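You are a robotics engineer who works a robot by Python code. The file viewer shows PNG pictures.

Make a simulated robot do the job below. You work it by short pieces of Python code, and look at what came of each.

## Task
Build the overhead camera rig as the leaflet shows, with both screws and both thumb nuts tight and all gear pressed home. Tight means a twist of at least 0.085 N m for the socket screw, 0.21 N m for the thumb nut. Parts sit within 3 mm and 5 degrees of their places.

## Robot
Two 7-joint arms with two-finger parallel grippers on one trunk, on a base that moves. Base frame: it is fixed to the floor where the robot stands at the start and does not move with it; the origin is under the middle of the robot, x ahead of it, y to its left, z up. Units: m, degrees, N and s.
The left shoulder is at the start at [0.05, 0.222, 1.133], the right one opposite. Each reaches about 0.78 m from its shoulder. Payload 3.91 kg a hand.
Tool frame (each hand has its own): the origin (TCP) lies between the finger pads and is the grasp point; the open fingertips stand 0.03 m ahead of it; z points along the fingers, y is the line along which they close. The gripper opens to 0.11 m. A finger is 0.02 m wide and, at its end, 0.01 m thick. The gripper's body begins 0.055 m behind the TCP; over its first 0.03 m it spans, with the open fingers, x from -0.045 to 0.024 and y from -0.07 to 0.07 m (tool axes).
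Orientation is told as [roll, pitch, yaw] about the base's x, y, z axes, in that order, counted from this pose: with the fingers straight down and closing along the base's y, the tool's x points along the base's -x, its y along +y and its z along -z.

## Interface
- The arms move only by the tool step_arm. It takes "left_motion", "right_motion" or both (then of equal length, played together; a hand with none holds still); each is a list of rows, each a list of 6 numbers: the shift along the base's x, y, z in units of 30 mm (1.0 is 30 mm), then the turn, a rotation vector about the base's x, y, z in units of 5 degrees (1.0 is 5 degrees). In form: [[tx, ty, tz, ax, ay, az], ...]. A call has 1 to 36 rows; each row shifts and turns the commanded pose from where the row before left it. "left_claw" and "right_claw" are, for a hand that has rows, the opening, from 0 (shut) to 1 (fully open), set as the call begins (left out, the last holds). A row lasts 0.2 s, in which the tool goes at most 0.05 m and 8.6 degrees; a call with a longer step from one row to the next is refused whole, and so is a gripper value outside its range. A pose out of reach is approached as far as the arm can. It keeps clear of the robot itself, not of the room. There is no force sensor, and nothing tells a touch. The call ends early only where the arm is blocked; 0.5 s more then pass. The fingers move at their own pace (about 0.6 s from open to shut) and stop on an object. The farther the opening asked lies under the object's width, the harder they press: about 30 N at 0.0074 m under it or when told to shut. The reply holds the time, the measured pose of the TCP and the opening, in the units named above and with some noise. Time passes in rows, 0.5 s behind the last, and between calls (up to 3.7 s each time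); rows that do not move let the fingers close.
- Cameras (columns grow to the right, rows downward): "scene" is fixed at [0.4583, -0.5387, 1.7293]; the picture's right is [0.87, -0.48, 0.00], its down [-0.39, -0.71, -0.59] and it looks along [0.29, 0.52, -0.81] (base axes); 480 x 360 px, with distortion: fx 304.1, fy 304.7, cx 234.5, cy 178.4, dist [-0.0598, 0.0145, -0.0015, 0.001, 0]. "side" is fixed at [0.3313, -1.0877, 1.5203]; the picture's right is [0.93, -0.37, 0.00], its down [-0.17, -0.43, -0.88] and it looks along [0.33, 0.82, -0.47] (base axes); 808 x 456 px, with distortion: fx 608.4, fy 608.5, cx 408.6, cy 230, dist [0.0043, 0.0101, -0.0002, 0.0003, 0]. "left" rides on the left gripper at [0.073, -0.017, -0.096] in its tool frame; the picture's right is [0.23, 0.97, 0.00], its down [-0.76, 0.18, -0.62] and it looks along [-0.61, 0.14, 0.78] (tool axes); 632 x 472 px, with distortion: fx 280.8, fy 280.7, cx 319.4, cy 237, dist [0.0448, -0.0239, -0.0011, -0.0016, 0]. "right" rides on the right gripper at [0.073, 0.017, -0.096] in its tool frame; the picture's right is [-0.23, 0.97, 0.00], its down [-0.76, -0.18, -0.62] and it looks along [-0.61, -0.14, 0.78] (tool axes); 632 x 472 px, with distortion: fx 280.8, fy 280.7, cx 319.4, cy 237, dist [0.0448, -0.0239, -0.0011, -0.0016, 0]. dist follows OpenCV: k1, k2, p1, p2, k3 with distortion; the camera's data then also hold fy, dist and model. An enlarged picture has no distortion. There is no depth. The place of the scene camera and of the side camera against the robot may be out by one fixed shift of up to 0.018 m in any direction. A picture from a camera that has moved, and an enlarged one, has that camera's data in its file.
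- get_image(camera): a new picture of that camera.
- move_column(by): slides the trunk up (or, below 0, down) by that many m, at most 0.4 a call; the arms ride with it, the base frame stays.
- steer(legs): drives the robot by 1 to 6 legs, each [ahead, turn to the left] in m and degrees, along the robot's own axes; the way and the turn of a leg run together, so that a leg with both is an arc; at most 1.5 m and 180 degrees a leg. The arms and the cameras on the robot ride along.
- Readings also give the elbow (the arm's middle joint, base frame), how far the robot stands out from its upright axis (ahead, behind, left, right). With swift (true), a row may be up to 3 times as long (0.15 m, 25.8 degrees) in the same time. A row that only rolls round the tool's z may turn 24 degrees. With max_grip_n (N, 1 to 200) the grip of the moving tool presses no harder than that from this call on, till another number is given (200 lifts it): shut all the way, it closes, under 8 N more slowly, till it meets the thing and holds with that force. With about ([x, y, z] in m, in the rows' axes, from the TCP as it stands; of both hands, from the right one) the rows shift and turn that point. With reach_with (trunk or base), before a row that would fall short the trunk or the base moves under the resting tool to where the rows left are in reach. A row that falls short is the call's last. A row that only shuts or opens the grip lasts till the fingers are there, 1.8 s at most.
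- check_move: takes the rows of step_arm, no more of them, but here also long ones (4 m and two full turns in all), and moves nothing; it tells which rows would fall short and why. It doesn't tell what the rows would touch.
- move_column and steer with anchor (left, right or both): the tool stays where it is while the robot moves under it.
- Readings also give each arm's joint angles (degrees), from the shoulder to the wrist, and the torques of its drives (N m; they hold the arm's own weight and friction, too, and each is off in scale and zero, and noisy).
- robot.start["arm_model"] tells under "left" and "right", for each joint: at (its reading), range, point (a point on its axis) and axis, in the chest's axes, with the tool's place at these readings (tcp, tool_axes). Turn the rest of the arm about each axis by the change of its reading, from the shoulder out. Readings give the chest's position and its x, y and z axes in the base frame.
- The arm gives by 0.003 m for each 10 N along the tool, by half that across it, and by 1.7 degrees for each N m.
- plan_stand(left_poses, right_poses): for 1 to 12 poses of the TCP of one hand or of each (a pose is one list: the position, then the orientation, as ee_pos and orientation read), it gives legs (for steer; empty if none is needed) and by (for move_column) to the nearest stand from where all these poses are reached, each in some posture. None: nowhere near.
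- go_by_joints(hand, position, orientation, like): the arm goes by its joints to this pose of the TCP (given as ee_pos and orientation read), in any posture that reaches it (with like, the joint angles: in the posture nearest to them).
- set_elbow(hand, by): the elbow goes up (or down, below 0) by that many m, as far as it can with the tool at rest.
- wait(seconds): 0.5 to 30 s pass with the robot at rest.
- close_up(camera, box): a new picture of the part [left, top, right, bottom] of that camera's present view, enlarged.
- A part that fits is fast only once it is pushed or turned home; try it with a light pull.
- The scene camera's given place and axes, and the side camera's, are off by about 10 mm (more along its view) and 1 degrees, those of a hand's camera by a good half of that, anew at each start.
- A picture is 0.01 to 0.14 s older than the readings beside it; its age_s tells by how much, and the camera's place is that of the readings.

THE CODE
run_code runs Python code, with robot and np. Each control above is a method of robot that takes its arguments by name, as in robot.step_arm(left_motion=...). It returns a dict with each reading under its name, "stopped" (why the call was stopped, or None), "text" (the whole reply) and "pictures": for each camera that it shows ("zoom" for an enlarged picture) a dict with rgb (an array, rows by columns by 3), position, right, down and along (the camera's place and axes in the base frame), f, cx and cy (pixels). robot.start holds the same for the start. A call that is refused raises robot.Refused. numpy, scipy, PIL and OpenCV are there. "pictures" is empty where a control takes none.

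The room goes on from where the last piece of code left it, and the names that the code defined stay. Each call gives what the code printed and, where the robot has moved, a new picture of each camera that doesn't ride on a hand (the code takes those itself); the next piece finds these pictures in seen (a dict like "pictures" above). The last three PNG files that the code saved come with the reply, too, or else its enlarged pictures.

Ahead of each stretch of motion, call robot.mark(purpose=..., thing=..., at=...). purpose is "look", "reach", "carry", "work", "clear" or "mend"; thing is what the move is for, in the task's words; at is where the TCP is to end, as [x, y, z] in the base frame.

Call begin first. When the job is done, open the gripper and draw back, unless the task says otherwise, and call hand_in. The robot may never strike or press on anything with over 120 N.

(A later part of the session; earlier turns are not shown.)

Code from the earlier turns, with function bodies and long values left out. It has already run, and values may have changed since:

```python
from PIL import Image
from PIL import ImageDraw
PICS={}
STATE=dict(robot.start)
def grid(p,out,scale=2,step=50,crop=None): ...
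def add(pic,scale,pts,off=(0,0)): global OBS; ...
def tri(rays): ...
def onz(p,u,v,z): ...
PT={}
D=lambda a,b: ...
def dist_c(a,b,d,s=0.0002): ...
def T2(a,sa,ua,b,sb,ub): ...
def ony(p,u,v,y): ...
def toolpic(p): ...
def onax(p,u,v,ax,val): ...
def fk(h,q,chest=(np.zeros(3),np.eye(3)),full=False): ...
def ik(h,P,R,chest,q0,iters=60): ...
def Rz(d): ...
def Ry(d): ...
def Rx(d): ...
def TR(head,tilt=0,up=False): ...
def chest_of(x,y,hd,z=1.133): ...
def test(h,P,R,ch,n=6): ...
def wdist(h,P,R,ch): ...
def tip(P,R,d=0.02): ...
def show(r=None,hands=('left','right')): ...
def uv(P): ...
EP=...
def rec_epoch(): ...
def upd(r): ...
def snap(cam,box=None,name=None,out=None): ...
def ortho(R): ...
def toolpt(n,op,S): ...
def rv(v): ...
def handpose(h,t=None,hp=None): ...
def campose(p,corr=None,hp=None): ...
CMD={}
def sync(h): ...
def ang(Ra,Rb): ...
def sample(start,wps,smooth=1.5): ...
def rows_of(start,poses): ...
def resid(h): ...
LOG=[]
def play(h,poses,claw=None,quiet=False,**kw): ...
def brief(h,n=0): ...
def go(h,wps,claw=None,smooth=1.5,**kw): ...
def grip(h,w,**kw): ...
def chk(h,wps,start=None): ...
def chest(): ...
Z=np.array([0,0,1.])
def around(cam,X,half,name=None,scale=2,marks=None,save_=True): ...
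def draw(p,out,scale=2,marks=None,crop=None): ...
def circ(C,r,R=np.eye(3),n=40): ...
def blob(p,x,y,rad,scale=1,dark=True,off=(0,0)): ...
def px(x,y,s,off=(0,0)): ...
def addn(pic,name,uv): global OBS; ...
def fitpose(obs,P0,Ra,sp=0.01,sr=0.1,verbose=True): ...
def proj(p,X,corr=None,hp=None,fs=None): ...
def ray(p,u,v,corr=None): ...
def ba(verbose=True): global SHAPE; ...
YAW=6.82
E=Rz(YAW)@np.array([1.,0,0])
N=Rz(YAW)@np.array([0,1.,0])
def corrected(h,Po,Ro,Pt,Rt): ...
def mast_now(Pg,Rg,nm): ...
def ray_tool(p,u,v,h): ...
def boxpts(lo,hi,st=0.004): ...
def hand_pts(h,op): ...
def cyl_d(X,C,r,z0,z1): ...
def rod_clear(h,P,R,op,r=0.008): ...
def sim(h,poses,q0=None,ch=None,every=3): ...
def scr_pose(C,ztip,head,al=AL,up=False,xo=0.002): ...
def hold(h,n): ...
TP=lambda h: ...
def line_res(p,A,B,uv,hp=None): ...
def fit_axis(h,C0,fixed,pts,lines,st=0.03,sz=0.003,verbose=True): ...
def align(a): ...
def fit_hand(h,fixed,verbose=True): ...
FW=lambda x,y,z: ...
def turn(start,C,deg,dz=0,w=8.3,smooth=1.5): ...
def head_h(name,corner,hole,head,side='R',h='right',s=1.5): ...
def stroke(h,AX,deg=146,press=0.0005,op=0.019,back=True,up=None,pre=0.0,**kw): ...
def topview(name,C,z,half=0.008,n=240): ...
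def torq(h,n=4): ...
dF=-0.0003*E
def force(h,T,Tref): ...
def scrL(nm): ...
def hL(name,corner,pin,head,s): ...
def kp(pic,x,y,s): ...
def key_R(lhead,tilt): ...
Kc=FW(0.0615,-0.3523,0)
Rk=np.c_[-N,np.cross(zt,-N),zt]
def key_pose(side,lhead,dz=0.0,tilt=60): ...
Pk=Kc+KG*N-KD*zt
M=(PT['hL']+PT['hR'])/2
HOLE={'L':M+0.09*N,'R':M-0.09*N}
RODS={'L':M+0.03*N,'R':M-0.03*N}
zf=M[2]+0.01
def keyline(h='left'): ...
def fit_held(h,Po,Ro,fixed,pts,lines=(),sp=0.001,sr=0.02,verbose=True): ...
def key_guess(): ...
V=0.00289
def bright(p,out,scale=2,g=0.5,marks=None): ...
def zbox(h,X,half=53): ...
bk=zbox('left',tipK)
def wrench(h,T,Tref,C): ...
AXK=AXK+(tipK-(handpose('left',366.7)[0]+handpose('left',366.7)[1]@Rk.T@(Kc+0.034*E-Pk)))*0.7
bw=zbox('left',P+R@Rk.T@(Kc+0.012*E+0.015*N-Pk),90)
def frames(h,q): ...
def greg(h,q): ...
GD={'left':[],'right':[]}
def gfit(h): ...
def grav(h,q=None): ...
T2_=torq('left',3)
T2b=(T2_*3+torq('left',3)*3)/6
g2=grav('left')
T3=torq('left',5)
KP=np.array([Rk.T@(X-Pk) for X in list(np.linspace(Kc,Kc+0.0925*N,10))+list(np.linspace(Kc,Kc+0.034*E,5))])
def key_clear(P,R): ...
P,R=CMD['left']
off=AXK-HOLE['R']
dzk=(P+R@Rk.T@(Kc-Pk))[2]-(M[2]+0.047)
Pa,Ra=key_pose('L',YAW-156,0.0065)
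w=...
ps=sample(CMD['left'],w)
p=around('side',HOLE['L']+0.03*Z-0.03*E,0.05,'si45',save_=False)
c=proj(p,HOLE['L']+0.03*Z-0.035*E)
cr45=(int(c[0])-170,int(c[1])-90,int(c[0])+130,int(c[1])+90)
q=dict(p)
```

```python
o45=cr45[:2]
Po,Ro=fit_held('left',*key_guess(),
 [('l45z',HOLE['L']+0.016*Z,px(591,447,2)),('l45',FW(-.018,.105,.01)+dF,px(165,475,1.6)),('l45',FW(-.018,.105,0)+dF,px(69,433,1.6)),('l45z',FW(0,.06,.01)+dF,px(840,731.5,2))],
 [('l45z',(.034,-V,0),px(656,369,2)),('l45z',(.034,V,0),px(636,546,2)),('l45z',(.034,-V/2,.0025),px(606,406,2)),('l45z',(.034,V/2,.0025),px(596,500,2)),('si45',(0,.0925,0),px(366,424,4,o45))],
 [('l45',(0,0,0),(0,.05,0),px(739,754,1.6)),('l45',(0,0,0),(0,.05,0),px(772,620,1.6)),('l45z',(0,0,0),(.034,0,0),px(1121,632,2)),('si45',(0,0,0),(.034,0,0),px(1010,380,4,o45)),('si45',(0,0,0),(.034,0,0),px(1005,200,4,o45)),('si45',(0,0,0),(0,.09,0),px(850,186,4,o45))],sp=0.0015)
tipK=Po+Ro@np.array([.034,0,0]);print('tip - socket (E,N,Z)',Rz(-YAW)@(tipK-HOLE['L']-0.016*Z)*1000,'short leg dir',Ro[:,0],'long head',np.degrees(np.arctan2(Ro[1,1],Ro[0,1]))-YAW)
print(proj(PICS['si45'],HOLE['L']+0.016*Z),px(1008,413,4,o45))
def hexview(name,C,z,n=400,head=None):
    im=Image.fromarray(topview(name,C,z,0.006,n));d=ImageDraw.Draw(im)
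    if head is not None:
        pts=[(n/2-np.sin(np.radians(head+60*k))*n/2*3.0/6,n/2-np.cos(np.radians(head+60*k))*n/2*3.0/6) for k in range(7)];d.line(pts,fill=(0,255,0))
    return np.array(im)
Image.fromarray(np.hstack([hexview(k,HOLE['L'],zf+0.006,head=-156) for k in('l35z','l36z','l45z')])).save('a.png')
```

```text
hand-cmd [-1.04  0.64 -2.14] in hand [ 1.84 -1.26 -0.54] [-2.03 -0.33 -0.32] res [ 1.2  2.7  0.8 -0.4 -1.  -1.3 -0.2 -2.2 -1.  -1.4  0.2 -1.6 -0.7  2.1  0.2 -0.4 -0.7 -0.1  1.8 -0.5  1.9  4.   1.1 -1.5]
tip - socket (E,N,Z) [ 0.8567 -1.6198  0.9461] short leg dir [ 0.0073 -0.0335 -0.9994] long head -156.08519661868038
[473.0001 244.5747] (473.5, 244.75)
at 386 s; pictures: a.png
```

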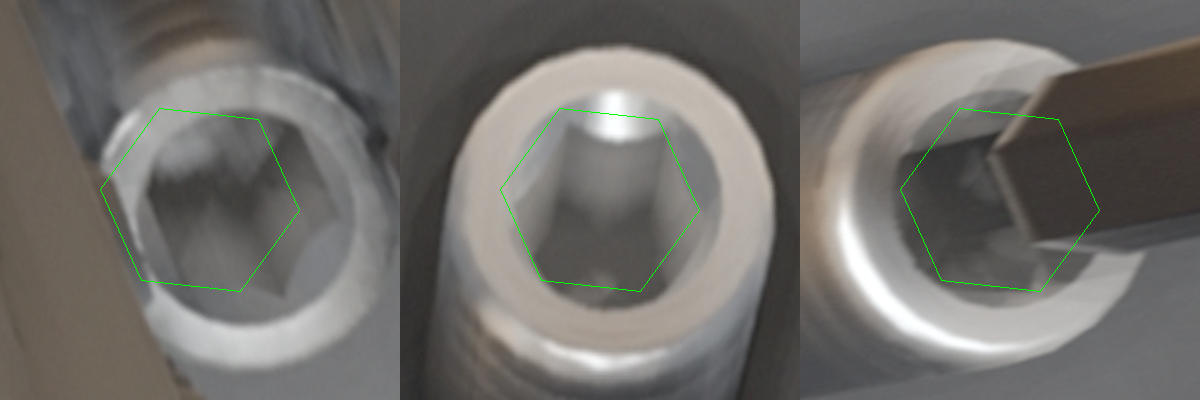

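```python
p=PICS['si45'];q=dict(p);q['rgb']=(255*(p['rgb']/255.)**0.5).astype(np.uint8)
draw(q,'a.png',10,[np.array([HOLE['L']+0.016*Z,HOLE['L']+0.055*Z]),circ(HOLE['L']+0.016*Z,0.005)],crop=(433,160,513,270))
p=around('scene',HOLE['L']+0.03*Z-0.03*E,0.05,'sc45',save_=False);c=proj(p,HOLE['L']+0.035*Z-0.035*E);cr=(int(c[0])-90,int(c[1])-60,int(c[0])+90,int(c[1])+60);print(cr)
q=dict(p);q['rgb']=(255*(p['rgb']/255.)**0.5).astype(np.uint8);draw(q,'b.png',6,[np.array([HOLE['L']+0.016*Z,HOLE['L']+0.055*Z])],crop=cr)
```

```text
(143, 119, 323, 239)
at 386 s; pictures: a.png, b.png
```

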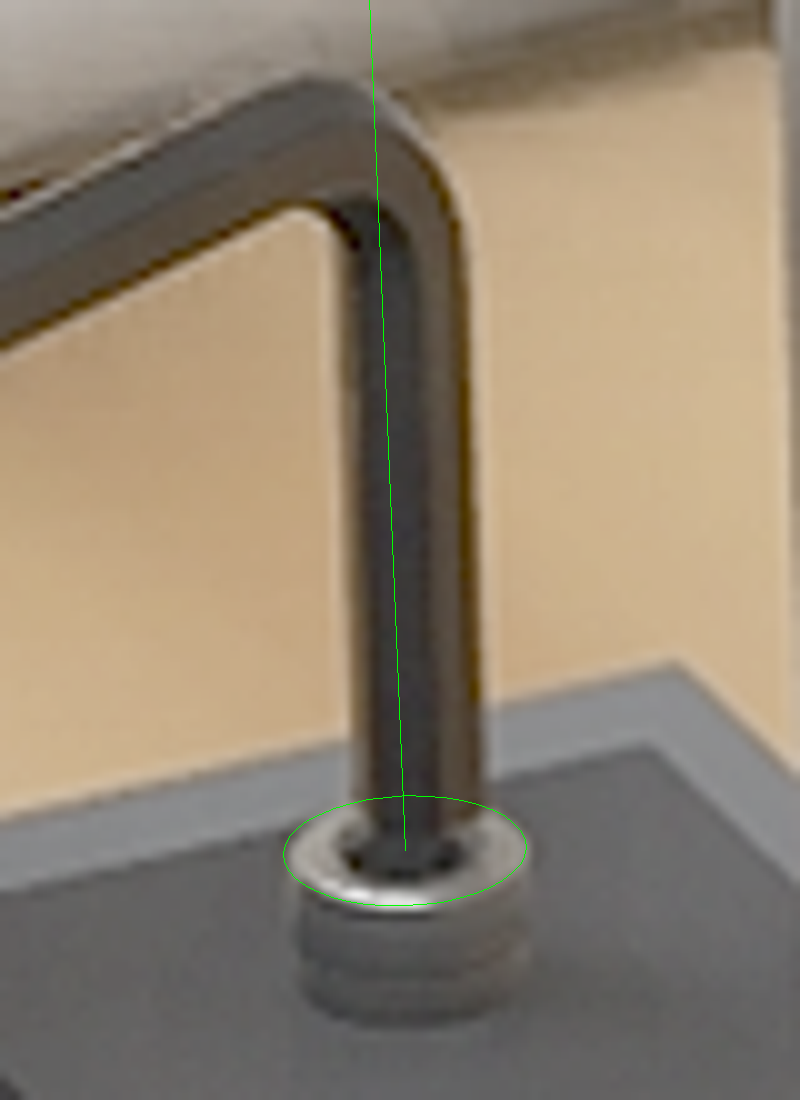

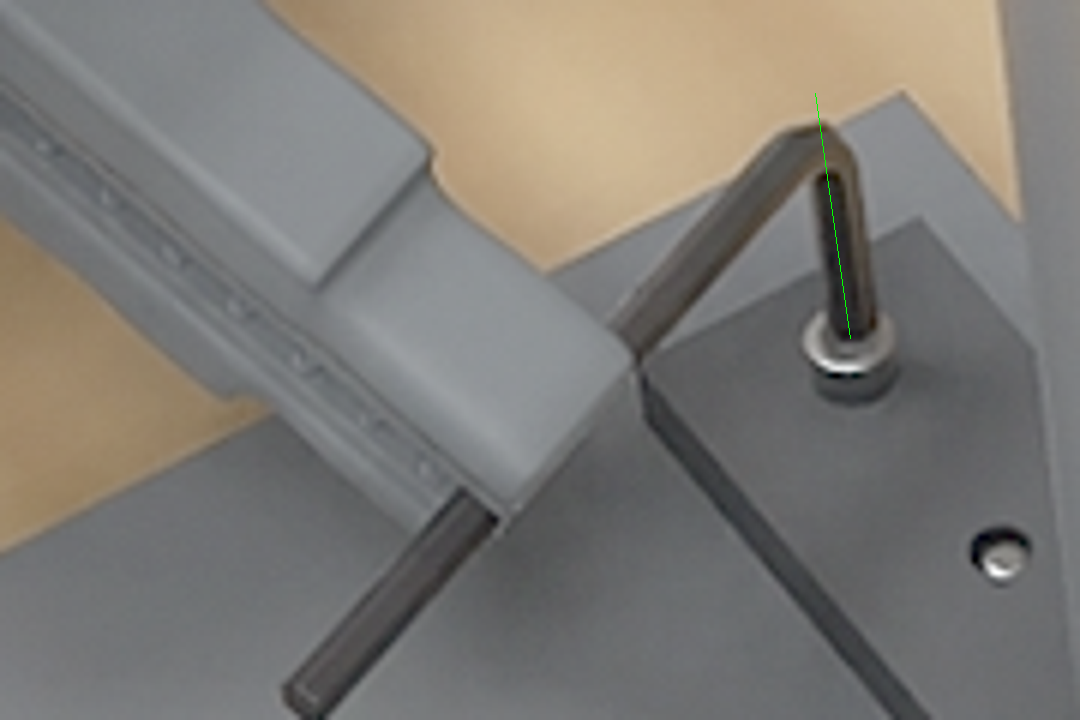

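```python
P,R=CMD['left'];P1=P-0.00047*E+0.0004*N
go('left',[(P1-0.0003*Z,R,0.6),(P1-0.0055*Z,R,1.8)],smooth=1)
p=snap('left',bk,'l46z');bright(p,'l46z.png',1.3)
force('left',STATE['left_joint torques'],grav('left'))
```

```text
t387.3 n6 left [0.6547, 0.1972, 0.8917] res [-0.7  0.6 -0.7] [ 0.   -0.    0.18] op 4.0 q [108, 140, -132, 106, -42, 33, 2] tq [-2.79, -3.3, 4.92, 1.72, 0.52, -0.05, 0.03] elb [0.32 0.42 1.11] cz 1.1906
force of the hand [-0.1  0.3  0.6]
at 387 s; pictures: scene, side, l46z.png
```

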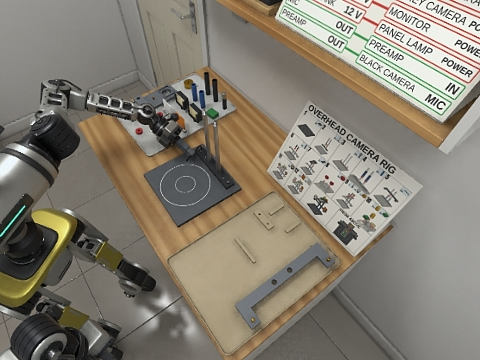

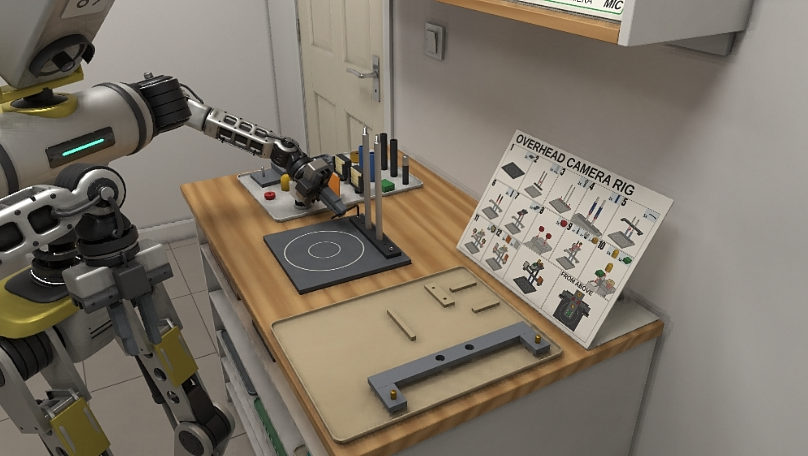

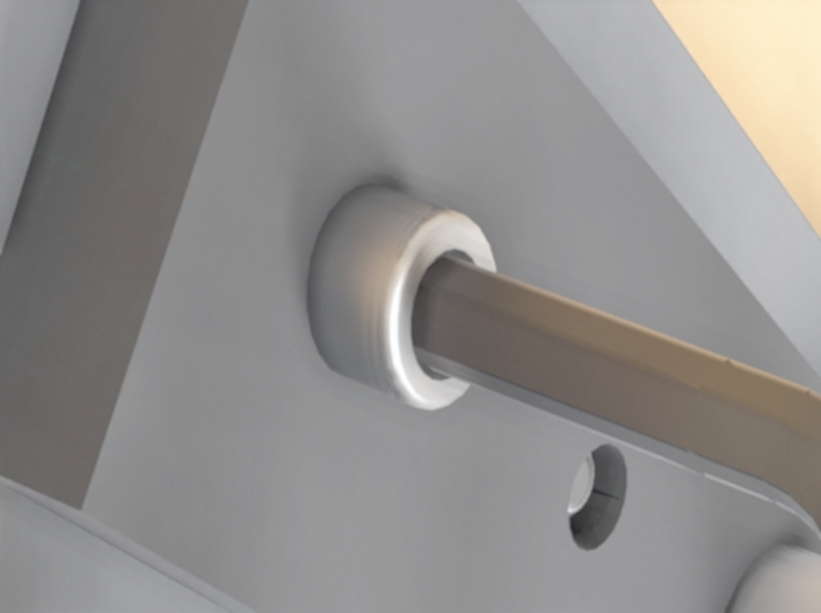

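```python
TY=9.8 # the left tray's yaw
def box_d(X,C,half,yaw):
    q=np.abs((X-np.array(C))@Rz(yaw))-np.array(half);return np.linalg.norm(np.maximum(q,0),axis=1)+np.minimum(q.max(1),0)
ZT=0.8235
mid=lambda a,b:(PT[a]+PT[b])/2
def upbox(C,hx,hy,top,yaw=TY): return ('b',np.array([C[0],C[1],(top+ZT)/2]),np.array([hx,hy,(top-ZT)/2]),yaw)
def upcyl(C,r,top,bot=ZT): return ('c',np.array(C),r,bot,top)
TE=Rz(TY)@np.array([1.,0,0]);TN=Rz(TY)@np.array([0,1.,0])
camc=T2('sc_t1',3,(862,926),'si_t1',2,(822,465))[0];print('camera top',camc)
OB={'orange':upbox(mid('of_L','of_R'),0.003,0.032,0.893),'white':upbox(mid('wf_L','wf_R'),0.003,0.032,0.893),
 'lampA':upbox(mid('lampA_L','lampA_R')+0.008*TE,0.018,0.036,0.891),'lampB':upbox(mid('lampB_L','lampB_R')+0.008*TE,0.018,0.036,0.891),
 'camera':upbox(camc,0.025,0.029,0.888),'foam':upcyl(PT['foam'],0.016,0.865),'nutA':upcyl(PT['nutA'],0.015,0.838),'nutB':upcyl(PT['nutB'],0.015,0.838),
 'bluA':upcyl(PT['bluA'],0.011,0.909),'bluB':upcyl(PT['bluB'],0.011,0.909),'blkA':upcyl(PT['blkA'],0.011,0.934),'blkB':upcyl(PT['blkB'],0.011,0.934),'mic':upcyl(PT['mic'],0.009,0.907),
 'bat':upbox(mid('bat_NL','bat_FR'),0.017,0.022,0.844,17),'wt':upcyl(PT['wt'],0.022,0.848),'head':upbox(mid('hd_NR','hd_FL'),0.125,0.046,0.866,12),
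 'rodL':upcyl(RODS['L'],0.008,M[2]+0.263),'rodR':upcyl(RODS['R'],0.008,M[2]+0.263),'foot':upbox(M,0.018,0.105,zf,YAW),'plate':upbox(M-0.092*E,0.13,0.13,M[2],YAW),'table':('b',np.array([0.7,0.1,0.5]),np.array([0.33,0.6,ZT-0.5]),7.8)}
def dists(X,skip=()):
    return {k:(box_d(X,*o[1:]) if o[0]=='b' else cyl_d(X,*o[1:])).min() for k,o in OB.items() if k not in skip}
def clear(h,poses,op,skip=(),extra=None,n=4):
    H=hand_pts(h,op) if extra is None else np.vstack([hand_pts(h,op),extra]);best={}
    for i,(P,R) in enumerate(poses):
        for k,d in dists(H@R.T+P,skip).items():
            if k not in best or d<best[k][0]: best[k]=(d,i)
    print('clear:',', '.join('%s %.1f@%d'%(k,v[0]*1000,v[1]) for k,v in sorted(best.items(),key=lambda kv:kv[1][0])[:n]));return min(v[0] for v in best.values())
P,R=CMD['left']
AXK=P+R@Rk.T@(Kc-Pk)+0.7*(tipK-key_guess()[0]*0-(EP[386.0]['left'][0]+EP[386.0]['left'][1]@Rk.T@(Kc+0.034*E-Pk)))*0
AXK=HOLE['L']-np.array([-0.5,0.5,0])/1000
c=clear('left',turn((P,R),AXK,-40),0.005)
robot.mark(purpose='work',thing='socket screw (left), with the hex key',at=P.tolist())
if c>0.008:
    go('left',[(P-0.0008*Z,R,1)],smooth=1,quiet=True)
    Tb=torq('left',3);gb=grav('left')
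    k0=snap('left',bw)
    play('left',turn(CMD['left'],AXK,-25,0,w=4,smooth=1))
    T1=torq('left',4);g1=grav('left');wrench('left',T1-g1,Tb-gb,HOLE['L']+0.014*Z);print(np.round(T1-g1-Tb+gb,3))
    k1=snap('left',bw)
    Image.fromarray((255*(np.hstack([k0['rgb'],k1['rgb']])/255.)**0.5).astype(np.uint8)).save('a.png')
```

```text
camera top [0.6073 0.3547 0.8922]
clear: camera 2.2@4, orange 2.5@6, lampB 23.2@4, foot 31.9@6
at 387 s; pictures: none, as the robot has not moved
```

```python
print(OB.keys())
for d in (-15,-20,-25,-28,-32):
    print(d, clear('left',turn(CMD['left'],AXK,d),0.005))
```

```text
dict_keys(['orange', 'white', 'lampA', 'lampB', 'camera', 'foam', 'nutA', 'nutB', 'bluA', 'bluB', 'blkA', 'blkB', 'mic', 'bat', 'wt', 'head', 'rodL', 'rodR', 'foot', 'plate', 'table'])
clear: camera 9.7@3, orange 17.6@2, foot 32.9@0, plate 34.3@0
-15 0.009650898206600504
clear: camera 7.7@3, orange 17.3@1, foot 33.0@0, plate 34.3@0
-20 0.007680403361051841
clear: camera 4.6@4, orange 17.4@1, lampB 26.4@4, foot 33.0@0
-25 0.004611125164095696
clear: camera 3.0@4, orange 17.3@1, lampB 23.6@4, foot 33.0@0
-28 0.0030277831405173487
clear: camera 2.2@5, orange 16.2@5, lampB 23.1@4, foot 33.0@0
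-32 0.0022052427353972206
at 387 s; pictures: none, as the robot has not moved
```

```python
P,R=CMD['left']
robot.mark(purpose='work',thing='left socket screw (tighten with hex key)',at=list(turn((P-0.0008*Z,R),AXK,-25)[-1][0]))
T0=torq('left',3)
play('left',[(P-0.0008*Z,R)]+turn((P-0.0008*Z,R),AXK,-25,w=4))
T1=torq('left',3)
print(wrench('left',T1,T0,AXK))
p=snap('left',None,'k1'); bright(p,'a.png',1.5,0.7)
```

```text
left J7 [-0.03 -0.03 -0.03] mean [-2.967 -3.21   4.99   1.883  0.493 -0.103 -0.03 ]
t390.8 n9 left [0.6585, 0.2207, 0.8911] res [ 0.5 -0.7 -0.5] [-0.31  0.07 -0.02] op 4.0 q [114, 130, -132, 84, -37, 65, -14] tq [-1.8, -4.87, 4.61, 0.62, 0.56, -0.12, -0.07] elb [0.38 0.41 1.11] cz 1.1907
left J7 [ 0.02 -0.04 -0.03] mean [-2.267 -4.923  5.273  0.273  0.607 -0.197 -0.017]
F [1.  2.3 1.2] M [-0.077  0.144 -0.157] twist sd 0.082
[ 1.002   2.3483  1.2368 -0.077   0.1438 -0.1567]
at 392 s; pictures: scene, side, a.png
```

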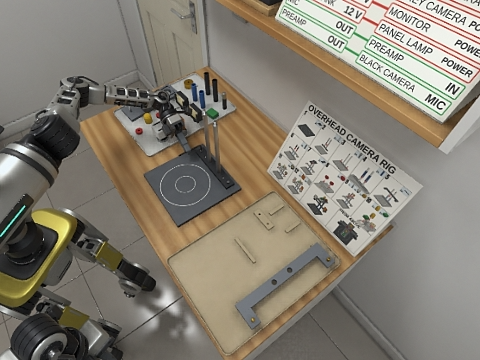

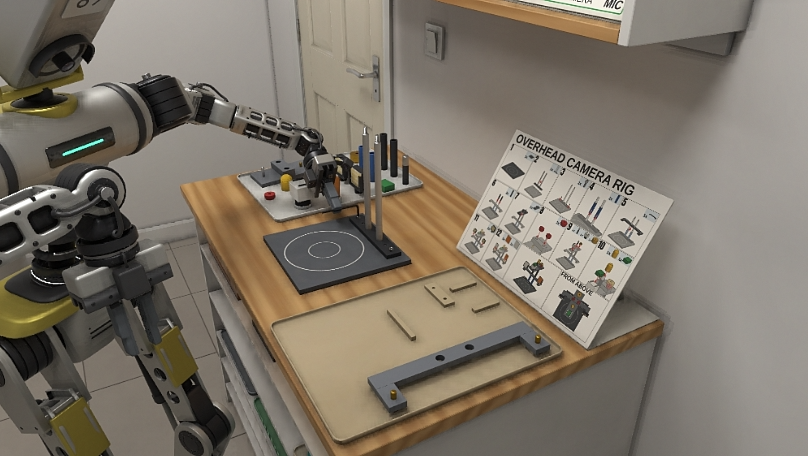

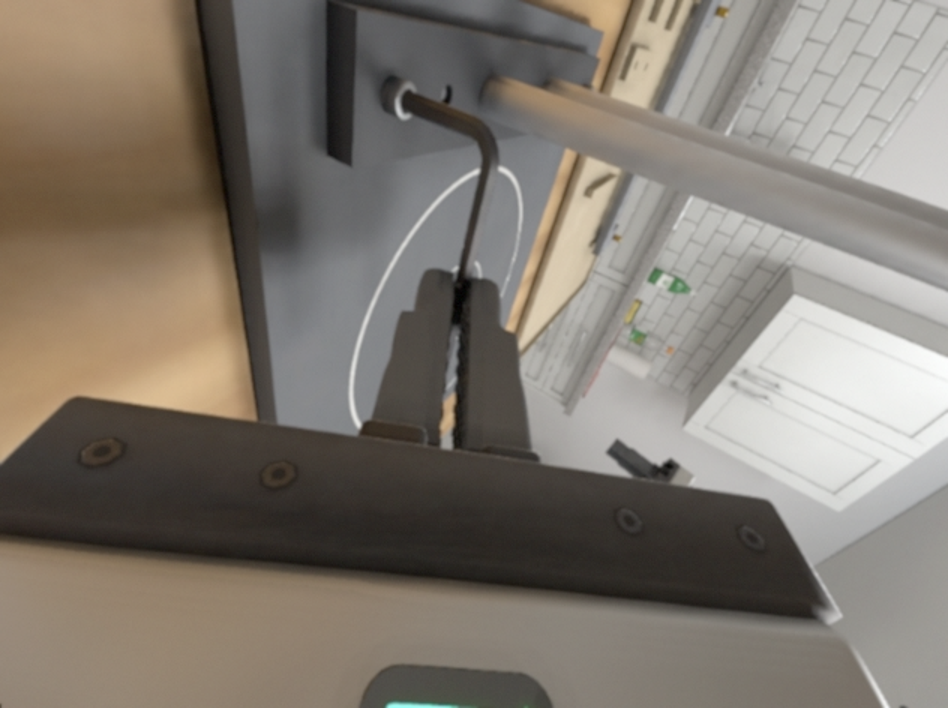

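```python
print('zf',zf,'HOLE',HOLE,'AXK',AXK,'KP',KP, 'bk',bk,'bw',bw)
p=snap('left',[240,25,320,105],'k2'); bright(p,'a.png',1.5,0.6)
q=around('side',np.array([AXK[0],AXK[1],zf+0.02]),30,'k3'); bright(q,'b.png',1.0,0.6)
q=around('scene',np.array([AXK[0],AXK[1],zf+0.02]),30,'k4'); bright(q,'c.png',1.0,0.6)
```

```text
zf 0.8413944278840662 HOLE {'L': array([0.7121, 0.2036, 0.8314]), 'R': array([0.7335, 0.0248, 0.8314])} AXK [0.7126 0.2031 0.8314] KP [[ 0.052   0.      0.026 ]
 [ 0.0417  0.      0.026 ]
 [ 0.0314  0.      0.026 ]
 [ 0.0212  0.      0.026 ]
 [ 0.0109 -0.      0.026 ]
 [ 0.0006  0.      0.026 ]
 [-0.0097 -0.      0.026 ]
 [-0.0199  0.      0.026 ]
 [-0.0302 -0.      0.026 ]
 [-0.0405  0.      0.026 ]
 [ 0.052   0.      0.026 ]
 [ 0.052  -0.0074  0.0303]
 [ 0.052  -0.0147  0.0345]
 [ 0.052  -0.0221  0.0388]
 [ 0.052  -0.0294  0.043 ]] bk [np.float64(212.01813118792506), np.float64(25.627338280821675), np.float64(318.01813118792506), np.float64(105.12733828082168)] bw [np.float64(210.5418898997491), np.float64(55.14886414474549), np.float64(390.5418898997491), np.float64(190.1488641447455)]
at 392 s; pictures: b.png, k4.png, c.png
```

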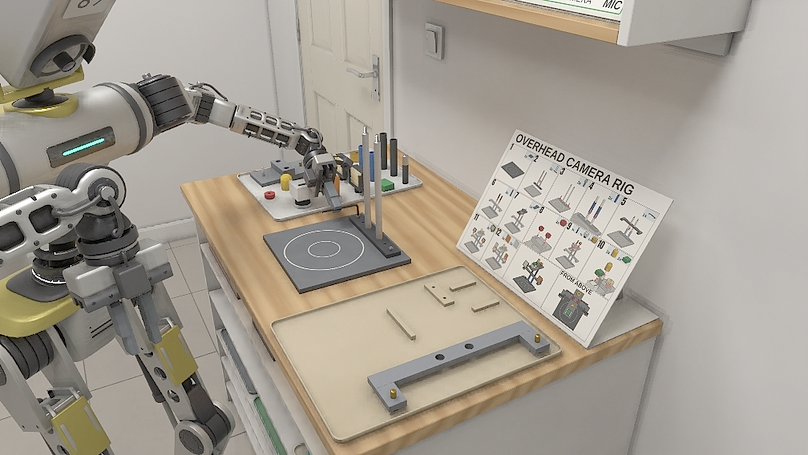

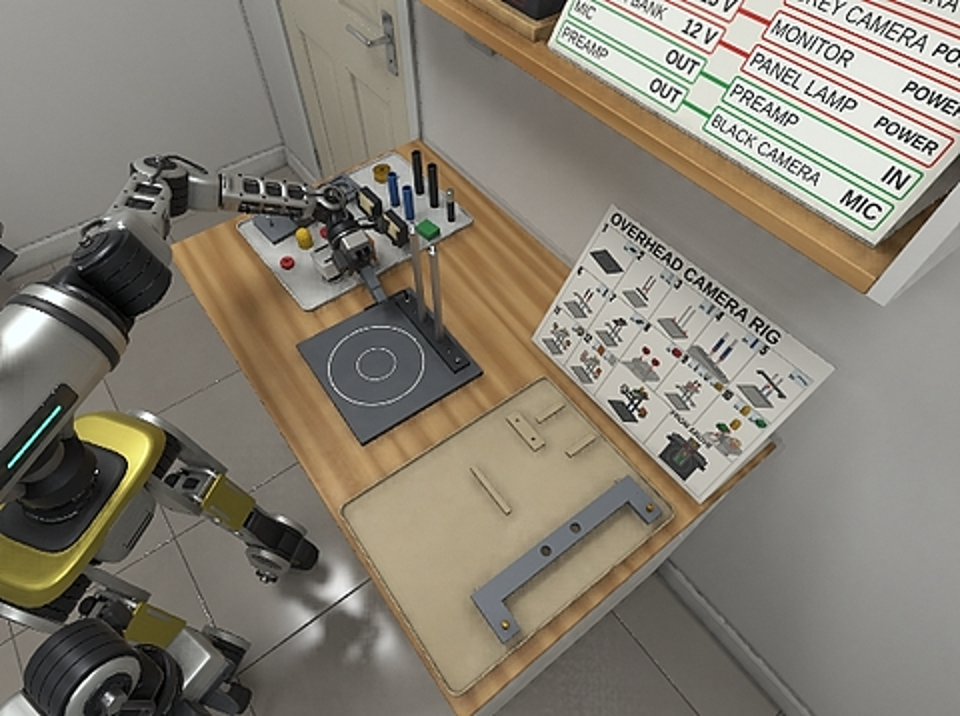

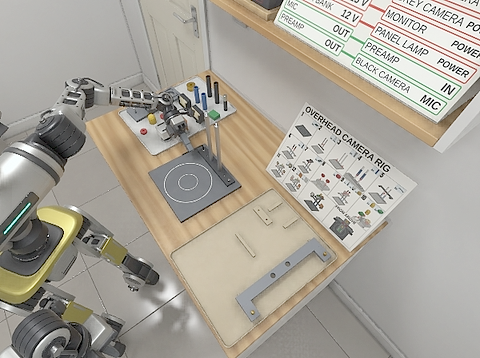

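```python
p=snap('left',bk,'k2'); bright(p,'a.png',1.5,0.6)
q=around('side',np.array([AXK[0],AXK[1],zf+0.02]),0.03,'k3',save_=False); bright(q,'b.png',1.2,0.6)
print([k for k in PICS.keys()][-25:])
print(len(LOG)); 
for l in LOG[-14:]:
    print(l[0],np.round(l[1][0],4),np.round(l[2]['left_joint torques'],2),l[2]['t'])
```

```text
['l35z', 'l36z', 'l36', 'l37', 'si37', 'l38', 'l39', 'l40', 'si40', 'sc40', 'si40b', 'l40z', 'l41z', 'l42z', 'l43', 'l44', 'l45', 'l45z', 'si45', 'sc45', 'l46z', 'k1', 'k2', 'k3', 'k4']
100
left [ 0.8006 -0.1787  0.8669] [13.99  1.83  3.64  1.98 -0.59  0.19 -0.01] 358.0
left [ 0.8076 -0.1779  0.857 ] [14.44  2.32  3.47  1.75 -0.54  0.17 -0.03] 359.0
left [ 0.8076 -0.1779  0.857 ] [12.65  2.14  3.09  2.17 -0.28  0.13 -0.01] 359.6
left [ 0.7828 -0.1808  0.902 ] [14.61  1.79  4.09  1.95 -0.58  0.01 -0.02] 361.3
left [ 0.7339 -0.0318  0.8994] [10.6   1.98  4.27  0.87 -0.75 -0.51  0.01] 366.7
left [ 0.7327 -0.0335  0.8932] [ 9.13  1.08  3.56  0.7  -0.22 -0.38  0.05] 367.9
left [ 0.7329 -0.0339  0.8912] [ 9.09  1.36  3.96  0.61 -0.12 -0.45  0.03] 368.9
left [ 0.7329 -0.0339  0.8904] [ 8.42  1.15  3.43  0.82  0.1  -0.51  0.12] 369.5
left [ 0.718  -0.0317  0.8904] [ 7.94  2.05  3.16  1.45  0.08 -0.32 -0.06] 372.5
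left [ 0.7042 -0.0257  0.8904] [ 5.78  2.14  2.52  2.    0.11 -0.28 -0.06] 375.5
left [ 0.7068 -0.0271  0.8904] [ 5.71  2.5   2.79  0.84  0.29 -0.49  0.15] 379.3
left [0.6559 0.1963 0.8979] [-3.41 -3.03  4.79  2.2   0.47 -0.17  0.  ] 386.0
left [0.6554 0.1966 0.8924] [-2.79 -3.3   4.92  1.72  0.52 -0.05  0.03] 387.3
left [0.658  0.2214 0.8916] [-1.8  -4.87  4.61  0.62  0.56 -0.12 -0.07] 390.8
at 392 s; pictures: a.png, b.png
```

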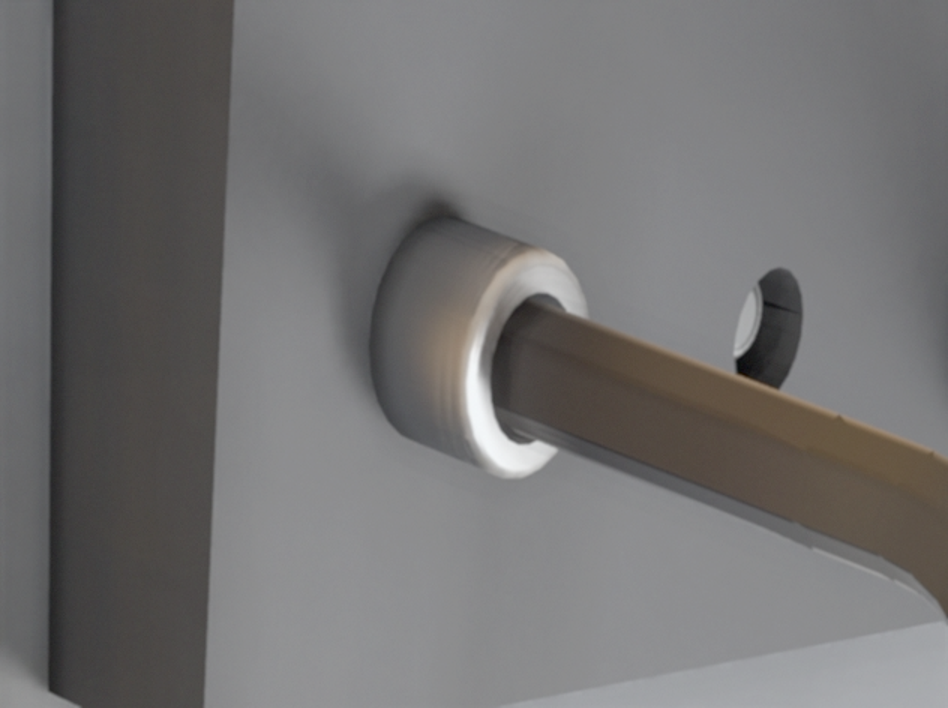

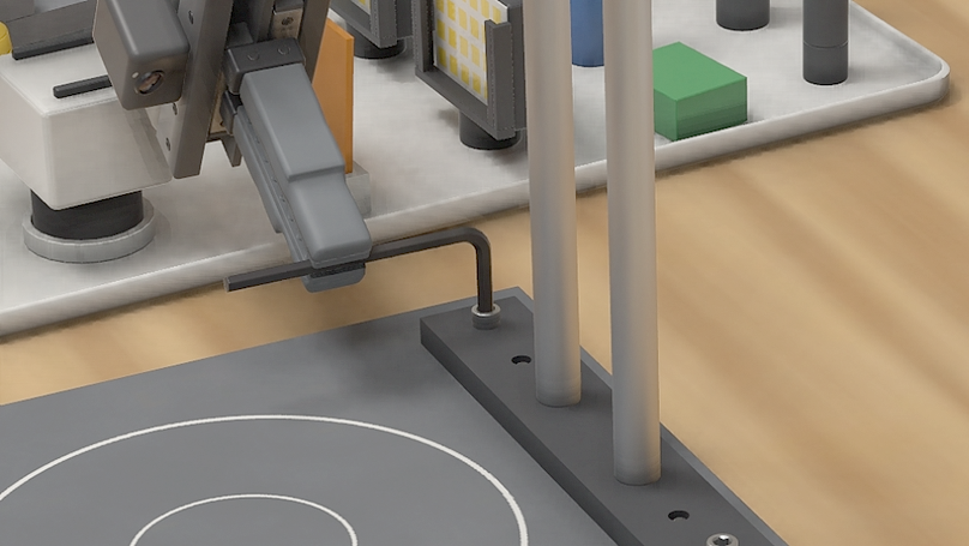

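```python
T1=torq('left',4)
play('left',turn(CMD['left'],AXK,3,w=3,smooth=0.5))
T2=torq('left',5)
print(np.round(T1-T2,3)); wrench('left',T1,T2,AXK+np.array([0,0,0.015]))
a=PICS['l46z'];b=PICS['k2'];c=snap('left',bk,'k5')
from PIL import Image
im=np.hstack([(255*(x['rgb']/255.)**0.6).astype(np.uint8) for x in (a,b,c)]);Image.fromarray(im).save('a.png');print(im.shape)
```

```text
left J7 [-0.04 -0.04 -0.04 -0.04] mean [-2.082 -4.608  5.268  0.318  0.607 -0.232 -0.04 ]
t395.0 n2 left [0.6565, 0.2183, 0.8904] res [-0.6 -0.2 -1.2] [ 0.11 -0.08 -0.12] op 4.0 q [113, 131, -131, 87, -38, 62, -12] tq [-1.94, -4.49, 5.23, 0.8, 0.74, -0.52, 0.01] elb [0.37 0.42 1.11] cz 1.1906
left J7 [-0.01 -0.06 -0.08 -0.09 -0.09] mean [-1.73  -4.852  5.586  0.866  0.836 -0.382 -0.066]
[-0.353  0.244 -0.319 -0.548 -0.229  0.149  0.026]
F [-0.8  1.5 -0.2] M [-0.013  0.025 -0.128] twist sd 0.087
(472, 1896, 3)
at 398 s; pictures: scene, side, a.png
```

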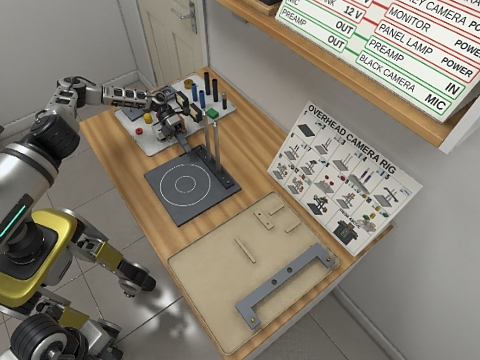

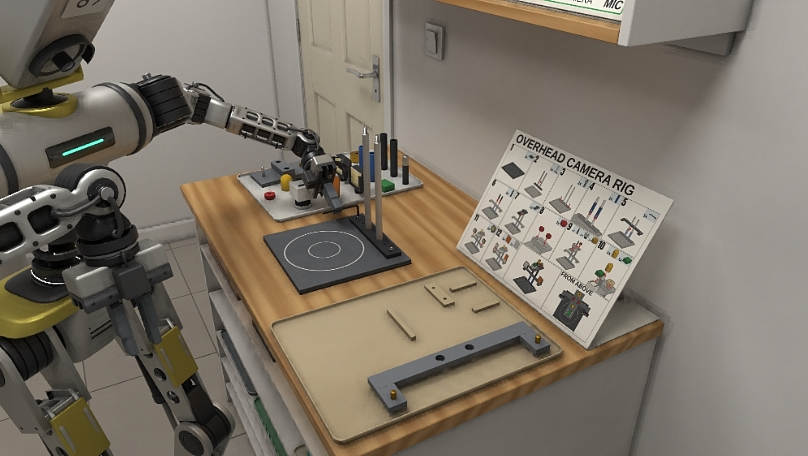

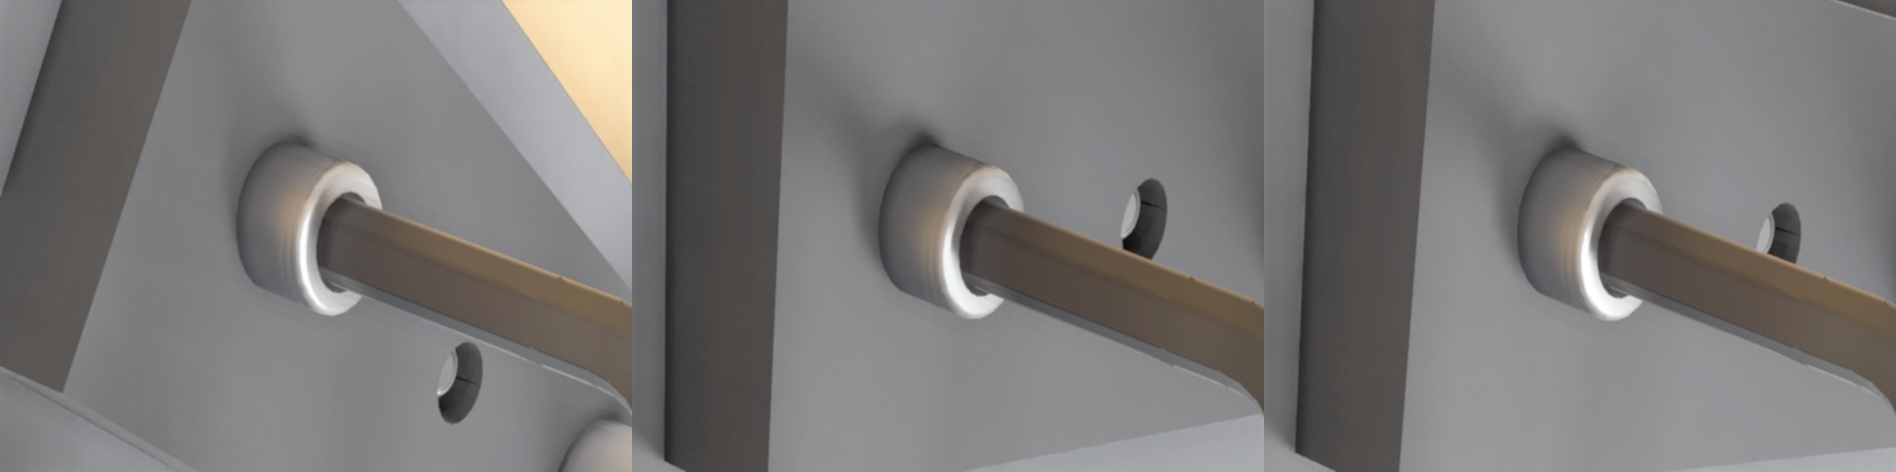

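```python
around('side',np.array([AXK[0],AXK[1],zf+0.02]),0.03,'k6s',save_=False)
P,R=CMD['left'];PIN=(P.copy(),R.copy())
ps=[(P+0.0035*Z,R),(P+0.007*Z,R)]+turn((P+0.007*Z,R),AXK,59.5,dz=-0.0005,w=8)
clear('left',ps,0.005);print(min(key_clear(*p) for p in ps));sim('left',ps)
robot.mark(purpose='work',thing='left socket screw (re-seat hex key)',at=list(ps[-1][0]))
play('left',ps)
p=snap('left',bk,'k7'); bright(p,'a.png',1.5,0.6)
q=around('side',np.array([AXK[0],AXK[1],zf+0.02]),0.03,'k7s',save_=False)
c=proj(q,np.array([AXK[0],AXK[1],zf+0.015]));print(c)
def gam(p,g=0.6): return (255*(p['rgb']/255.)**g).astype(np.uint8)
x0,y0=int(c[0])-50,int(c[1])-70
im=np.hstack([gam(PICS[k])[y0:y0+110,x0:x0+100] for k in('k6s','k7s')]);Image.fromarray(im).resize((1200,660),Image.BICUBIC).save('b.png');print(x0,y0)
```

```text
clear: camera 9.0@0, rodL 11.1@10, orange 23.3@3, foot 30.5@10
0.018228913282584306
0 [ 112.  131. -131.   88.  -38.   62.  -12.] err 0.0 elb [0.37 0.42 1.11] wr [0.63 0.38 0.99]
3 [ 109.  136. -129.   97.  -39.   49.   -5.] err 0.0 elb [0.34 0.42 1.11] wr [0.6  0.36 0.99]
6 [ 103.  139. -134.  115.  -43.   14.   10.] err 0.0 elb [0.32 0.43 1.13] wr [0.55 0.31 0.99]
9 [  93.  125. -139.  126.  -33.  -30.   18.] err 0.0 elb [0.39 0.42 1.17] wr [0.52 0.23 0.99]
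10 [  94.  124. -140.  127.  -30.  -34.   18.] err 0.0 elb [0.4  0.42 1.17] wr [0.52 0.22 0.99]
t400.2 n11 left [0.6738, 0.1639, 0.8971] res [ 2.7  0.8 -1. ] [ 0.04  0.09 -0.12] op 4.0 q [96, 126, -140, 127, -28, -32, 14] tq [-0.72, -1.35, 3.75, 2.04, -0.42, -0.29, -0.08] elb [0.39 0.42 1.15] cz 1.1868
[405.019  237.5478]
355 167
at 400 s; pictures: scene, side, a.png, b.png
```

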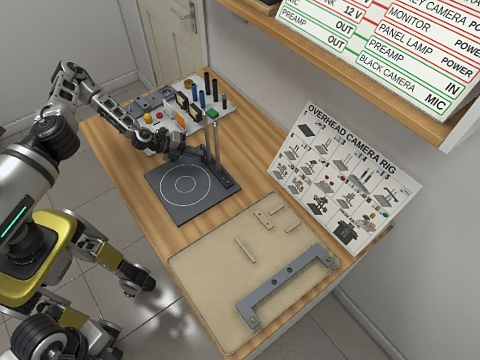

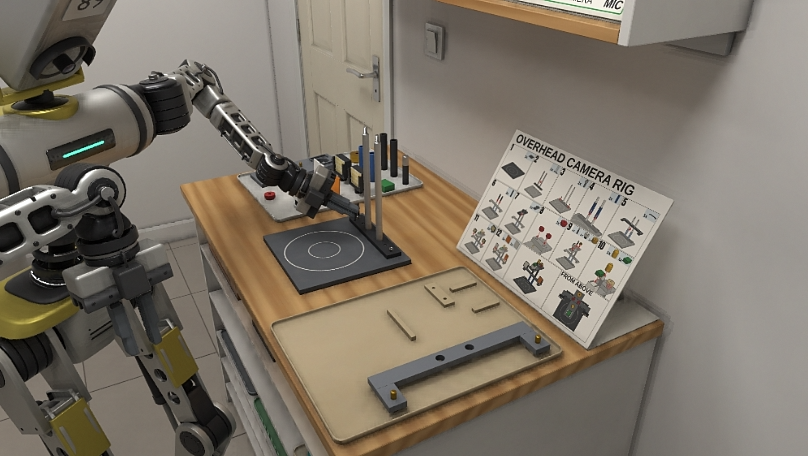

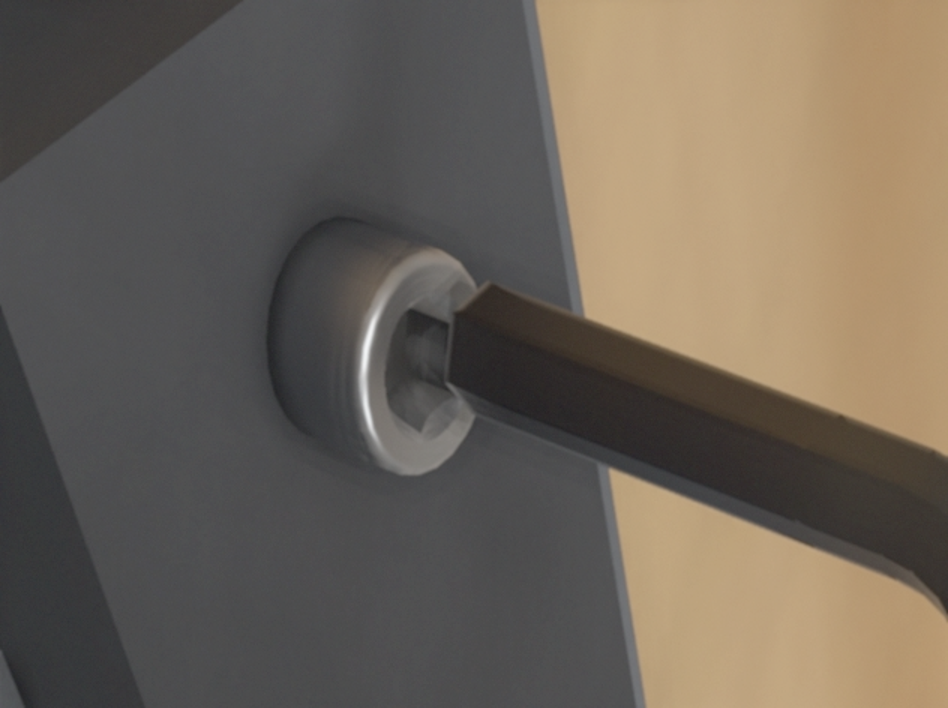

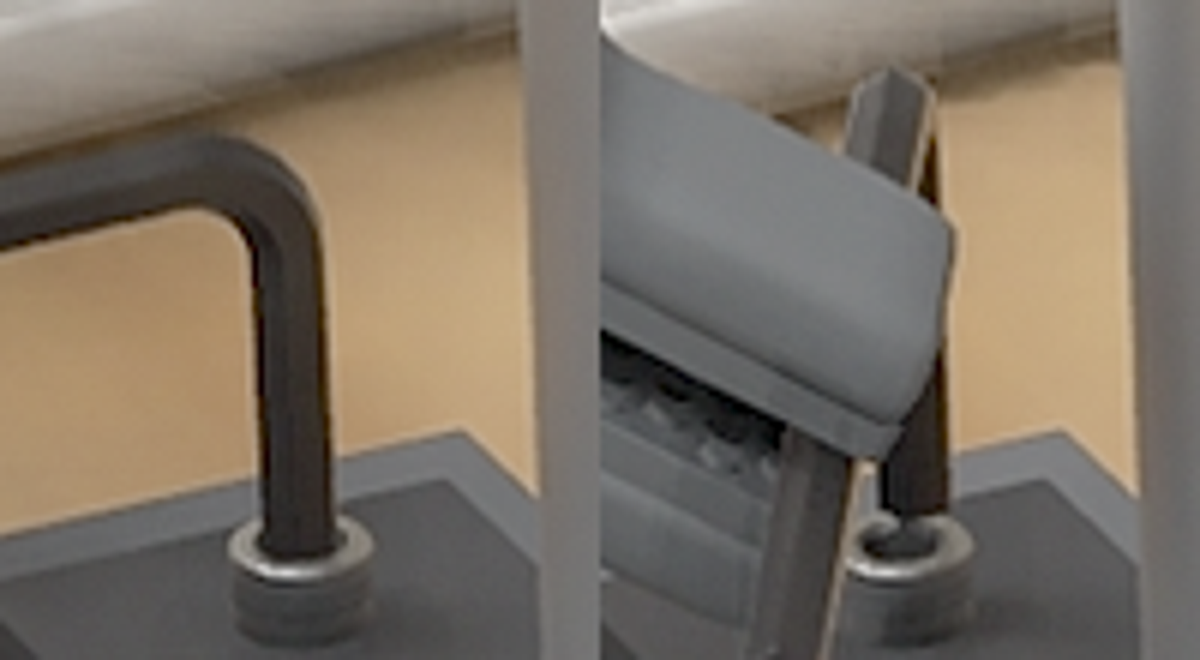

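```python
upd(robot.wait(seconds=0.5));brief('left')
p=snap('left',bk,'k8')
P,R=CMD['left'];Ph,Rh=handpose('left')
def hexring(C,r,a0): return np.array([C+r*(Rz(a0+60*i)@np.array([1.,0,0])) for i in range(7)])
lh=np.degrees(np.arctan2(-R[1,0],-R[0,0]));print('long leg heading',lh-YAW)
C=np.array([HOLE['L'][0],HOLE['L'][1],zf+0.006])
p['hand']=(P,R)
bright(p,'a.png',1.5,0.5,marks=[circ(C,0.005),hexring(C,0.0029,lh+30),keyline()])
q=around('side',np.array([AXK[0],AXK[1],zf+0.02]),0.03,'k8s',save_=False)
im=np.hstack([gam(PICS[k])[y0:y0+110,x0:x0+100] for k in('k6s','k8s')]);Image.fromarray(im).resize((1200,660),Image.BICUBIC).save('b.png');del p['hand']
```

```text
t400.7 n0 left [0.6739, 0.1639, 0.8971] res [ 2.8  0.8 -1. ] [ 0.04  0.09 -0.12] op 4.0 q [96, 126, -140, 127, -28, -32, 14] tq [-1.06, -0.71, 4.07, 2.13, -0.54, -0.15, -0.04] elb [0.39 0.42 1.15] cz 1.1868
long leg heading -118.5
at 401 s; pictures: scene, side, a.png, b.png
```

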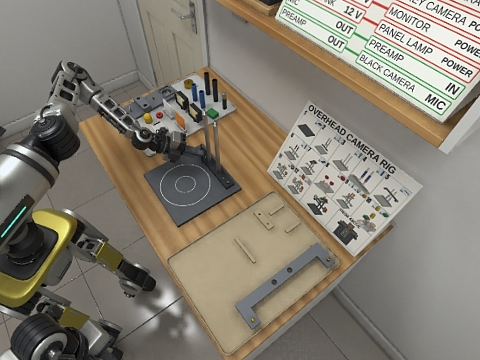

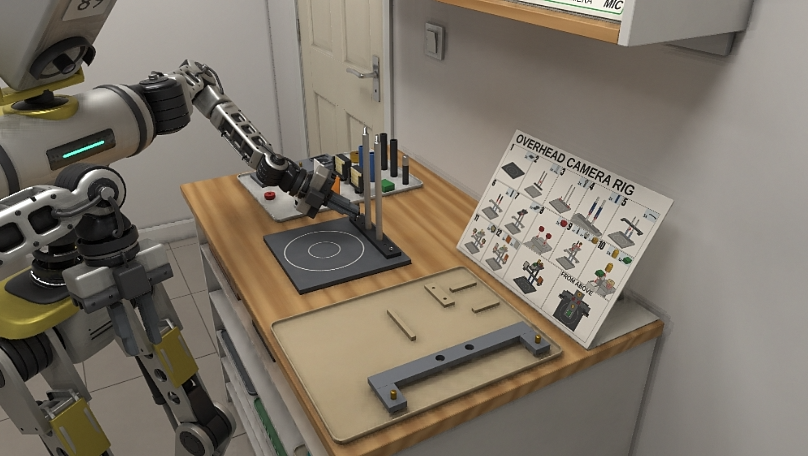

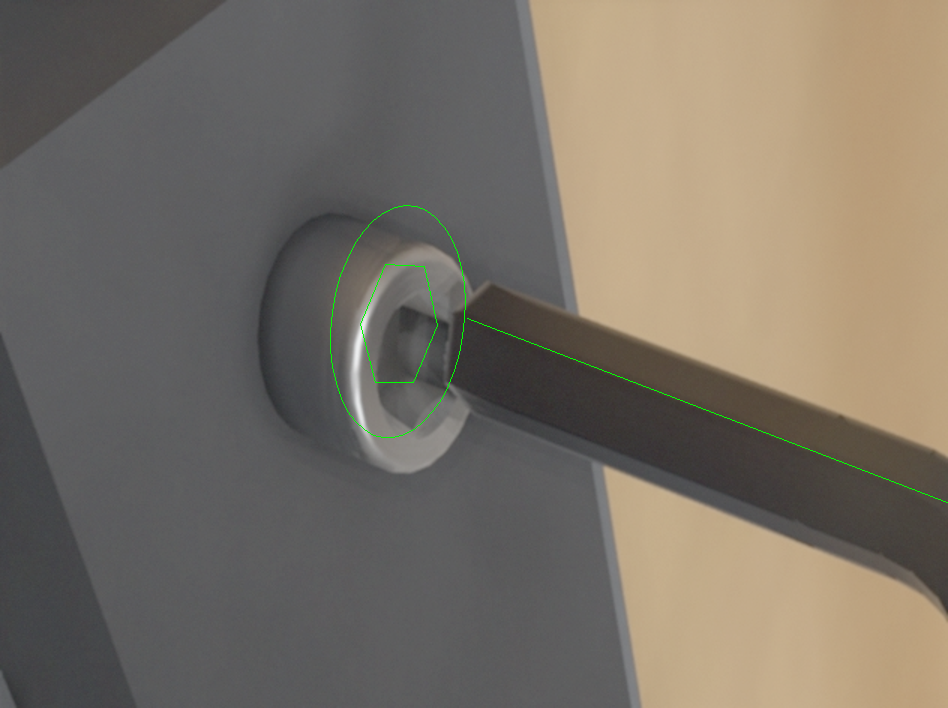

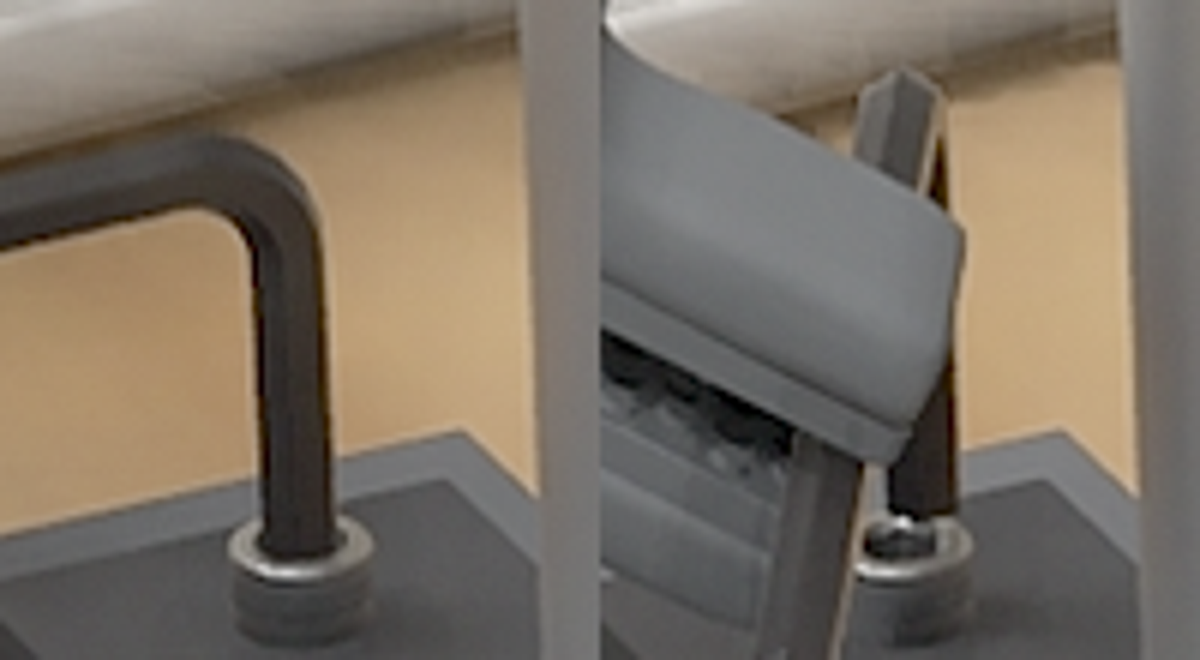

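```python
P,R=CMD['left'];dK=np.array([-0.00222,-0.00111,0])
play('left',[(P+dK-0.001*Z,R)]*2)
upd(robot.wait(seconds=0.5))
p=snap('left',bk,'k9'); bright(p,'a.png',1.5,0.5)
q=around('side',np.array([AXK[0],AXK[1],zf+0.02]),0.03,'k9s',save_=False)
im=np.hstack([gam(PICS[k])[y0:y0+110,x0:x0+100] for k in('k6s','k9s')]);Image.fromarray(im).resize((1200,660),Image.BICUBIC).save('b.png')
```

```text
t401.1 n2 left [0.6698, 0.1633, 0.8963] res [ 0.9  1.3 -0.8] [ 0.04  0.09 -0.12] op 4.0 q [96, 126, -141, 127, -28, -33, 14] tq [-0.8, -0.92, 3.9, 2.33, -0.57, -0.27, 0.02] elb [0.38 0.42 1.15] cz 1.1868
at 402 s; pictures: scene, side, a.png, b.png
```

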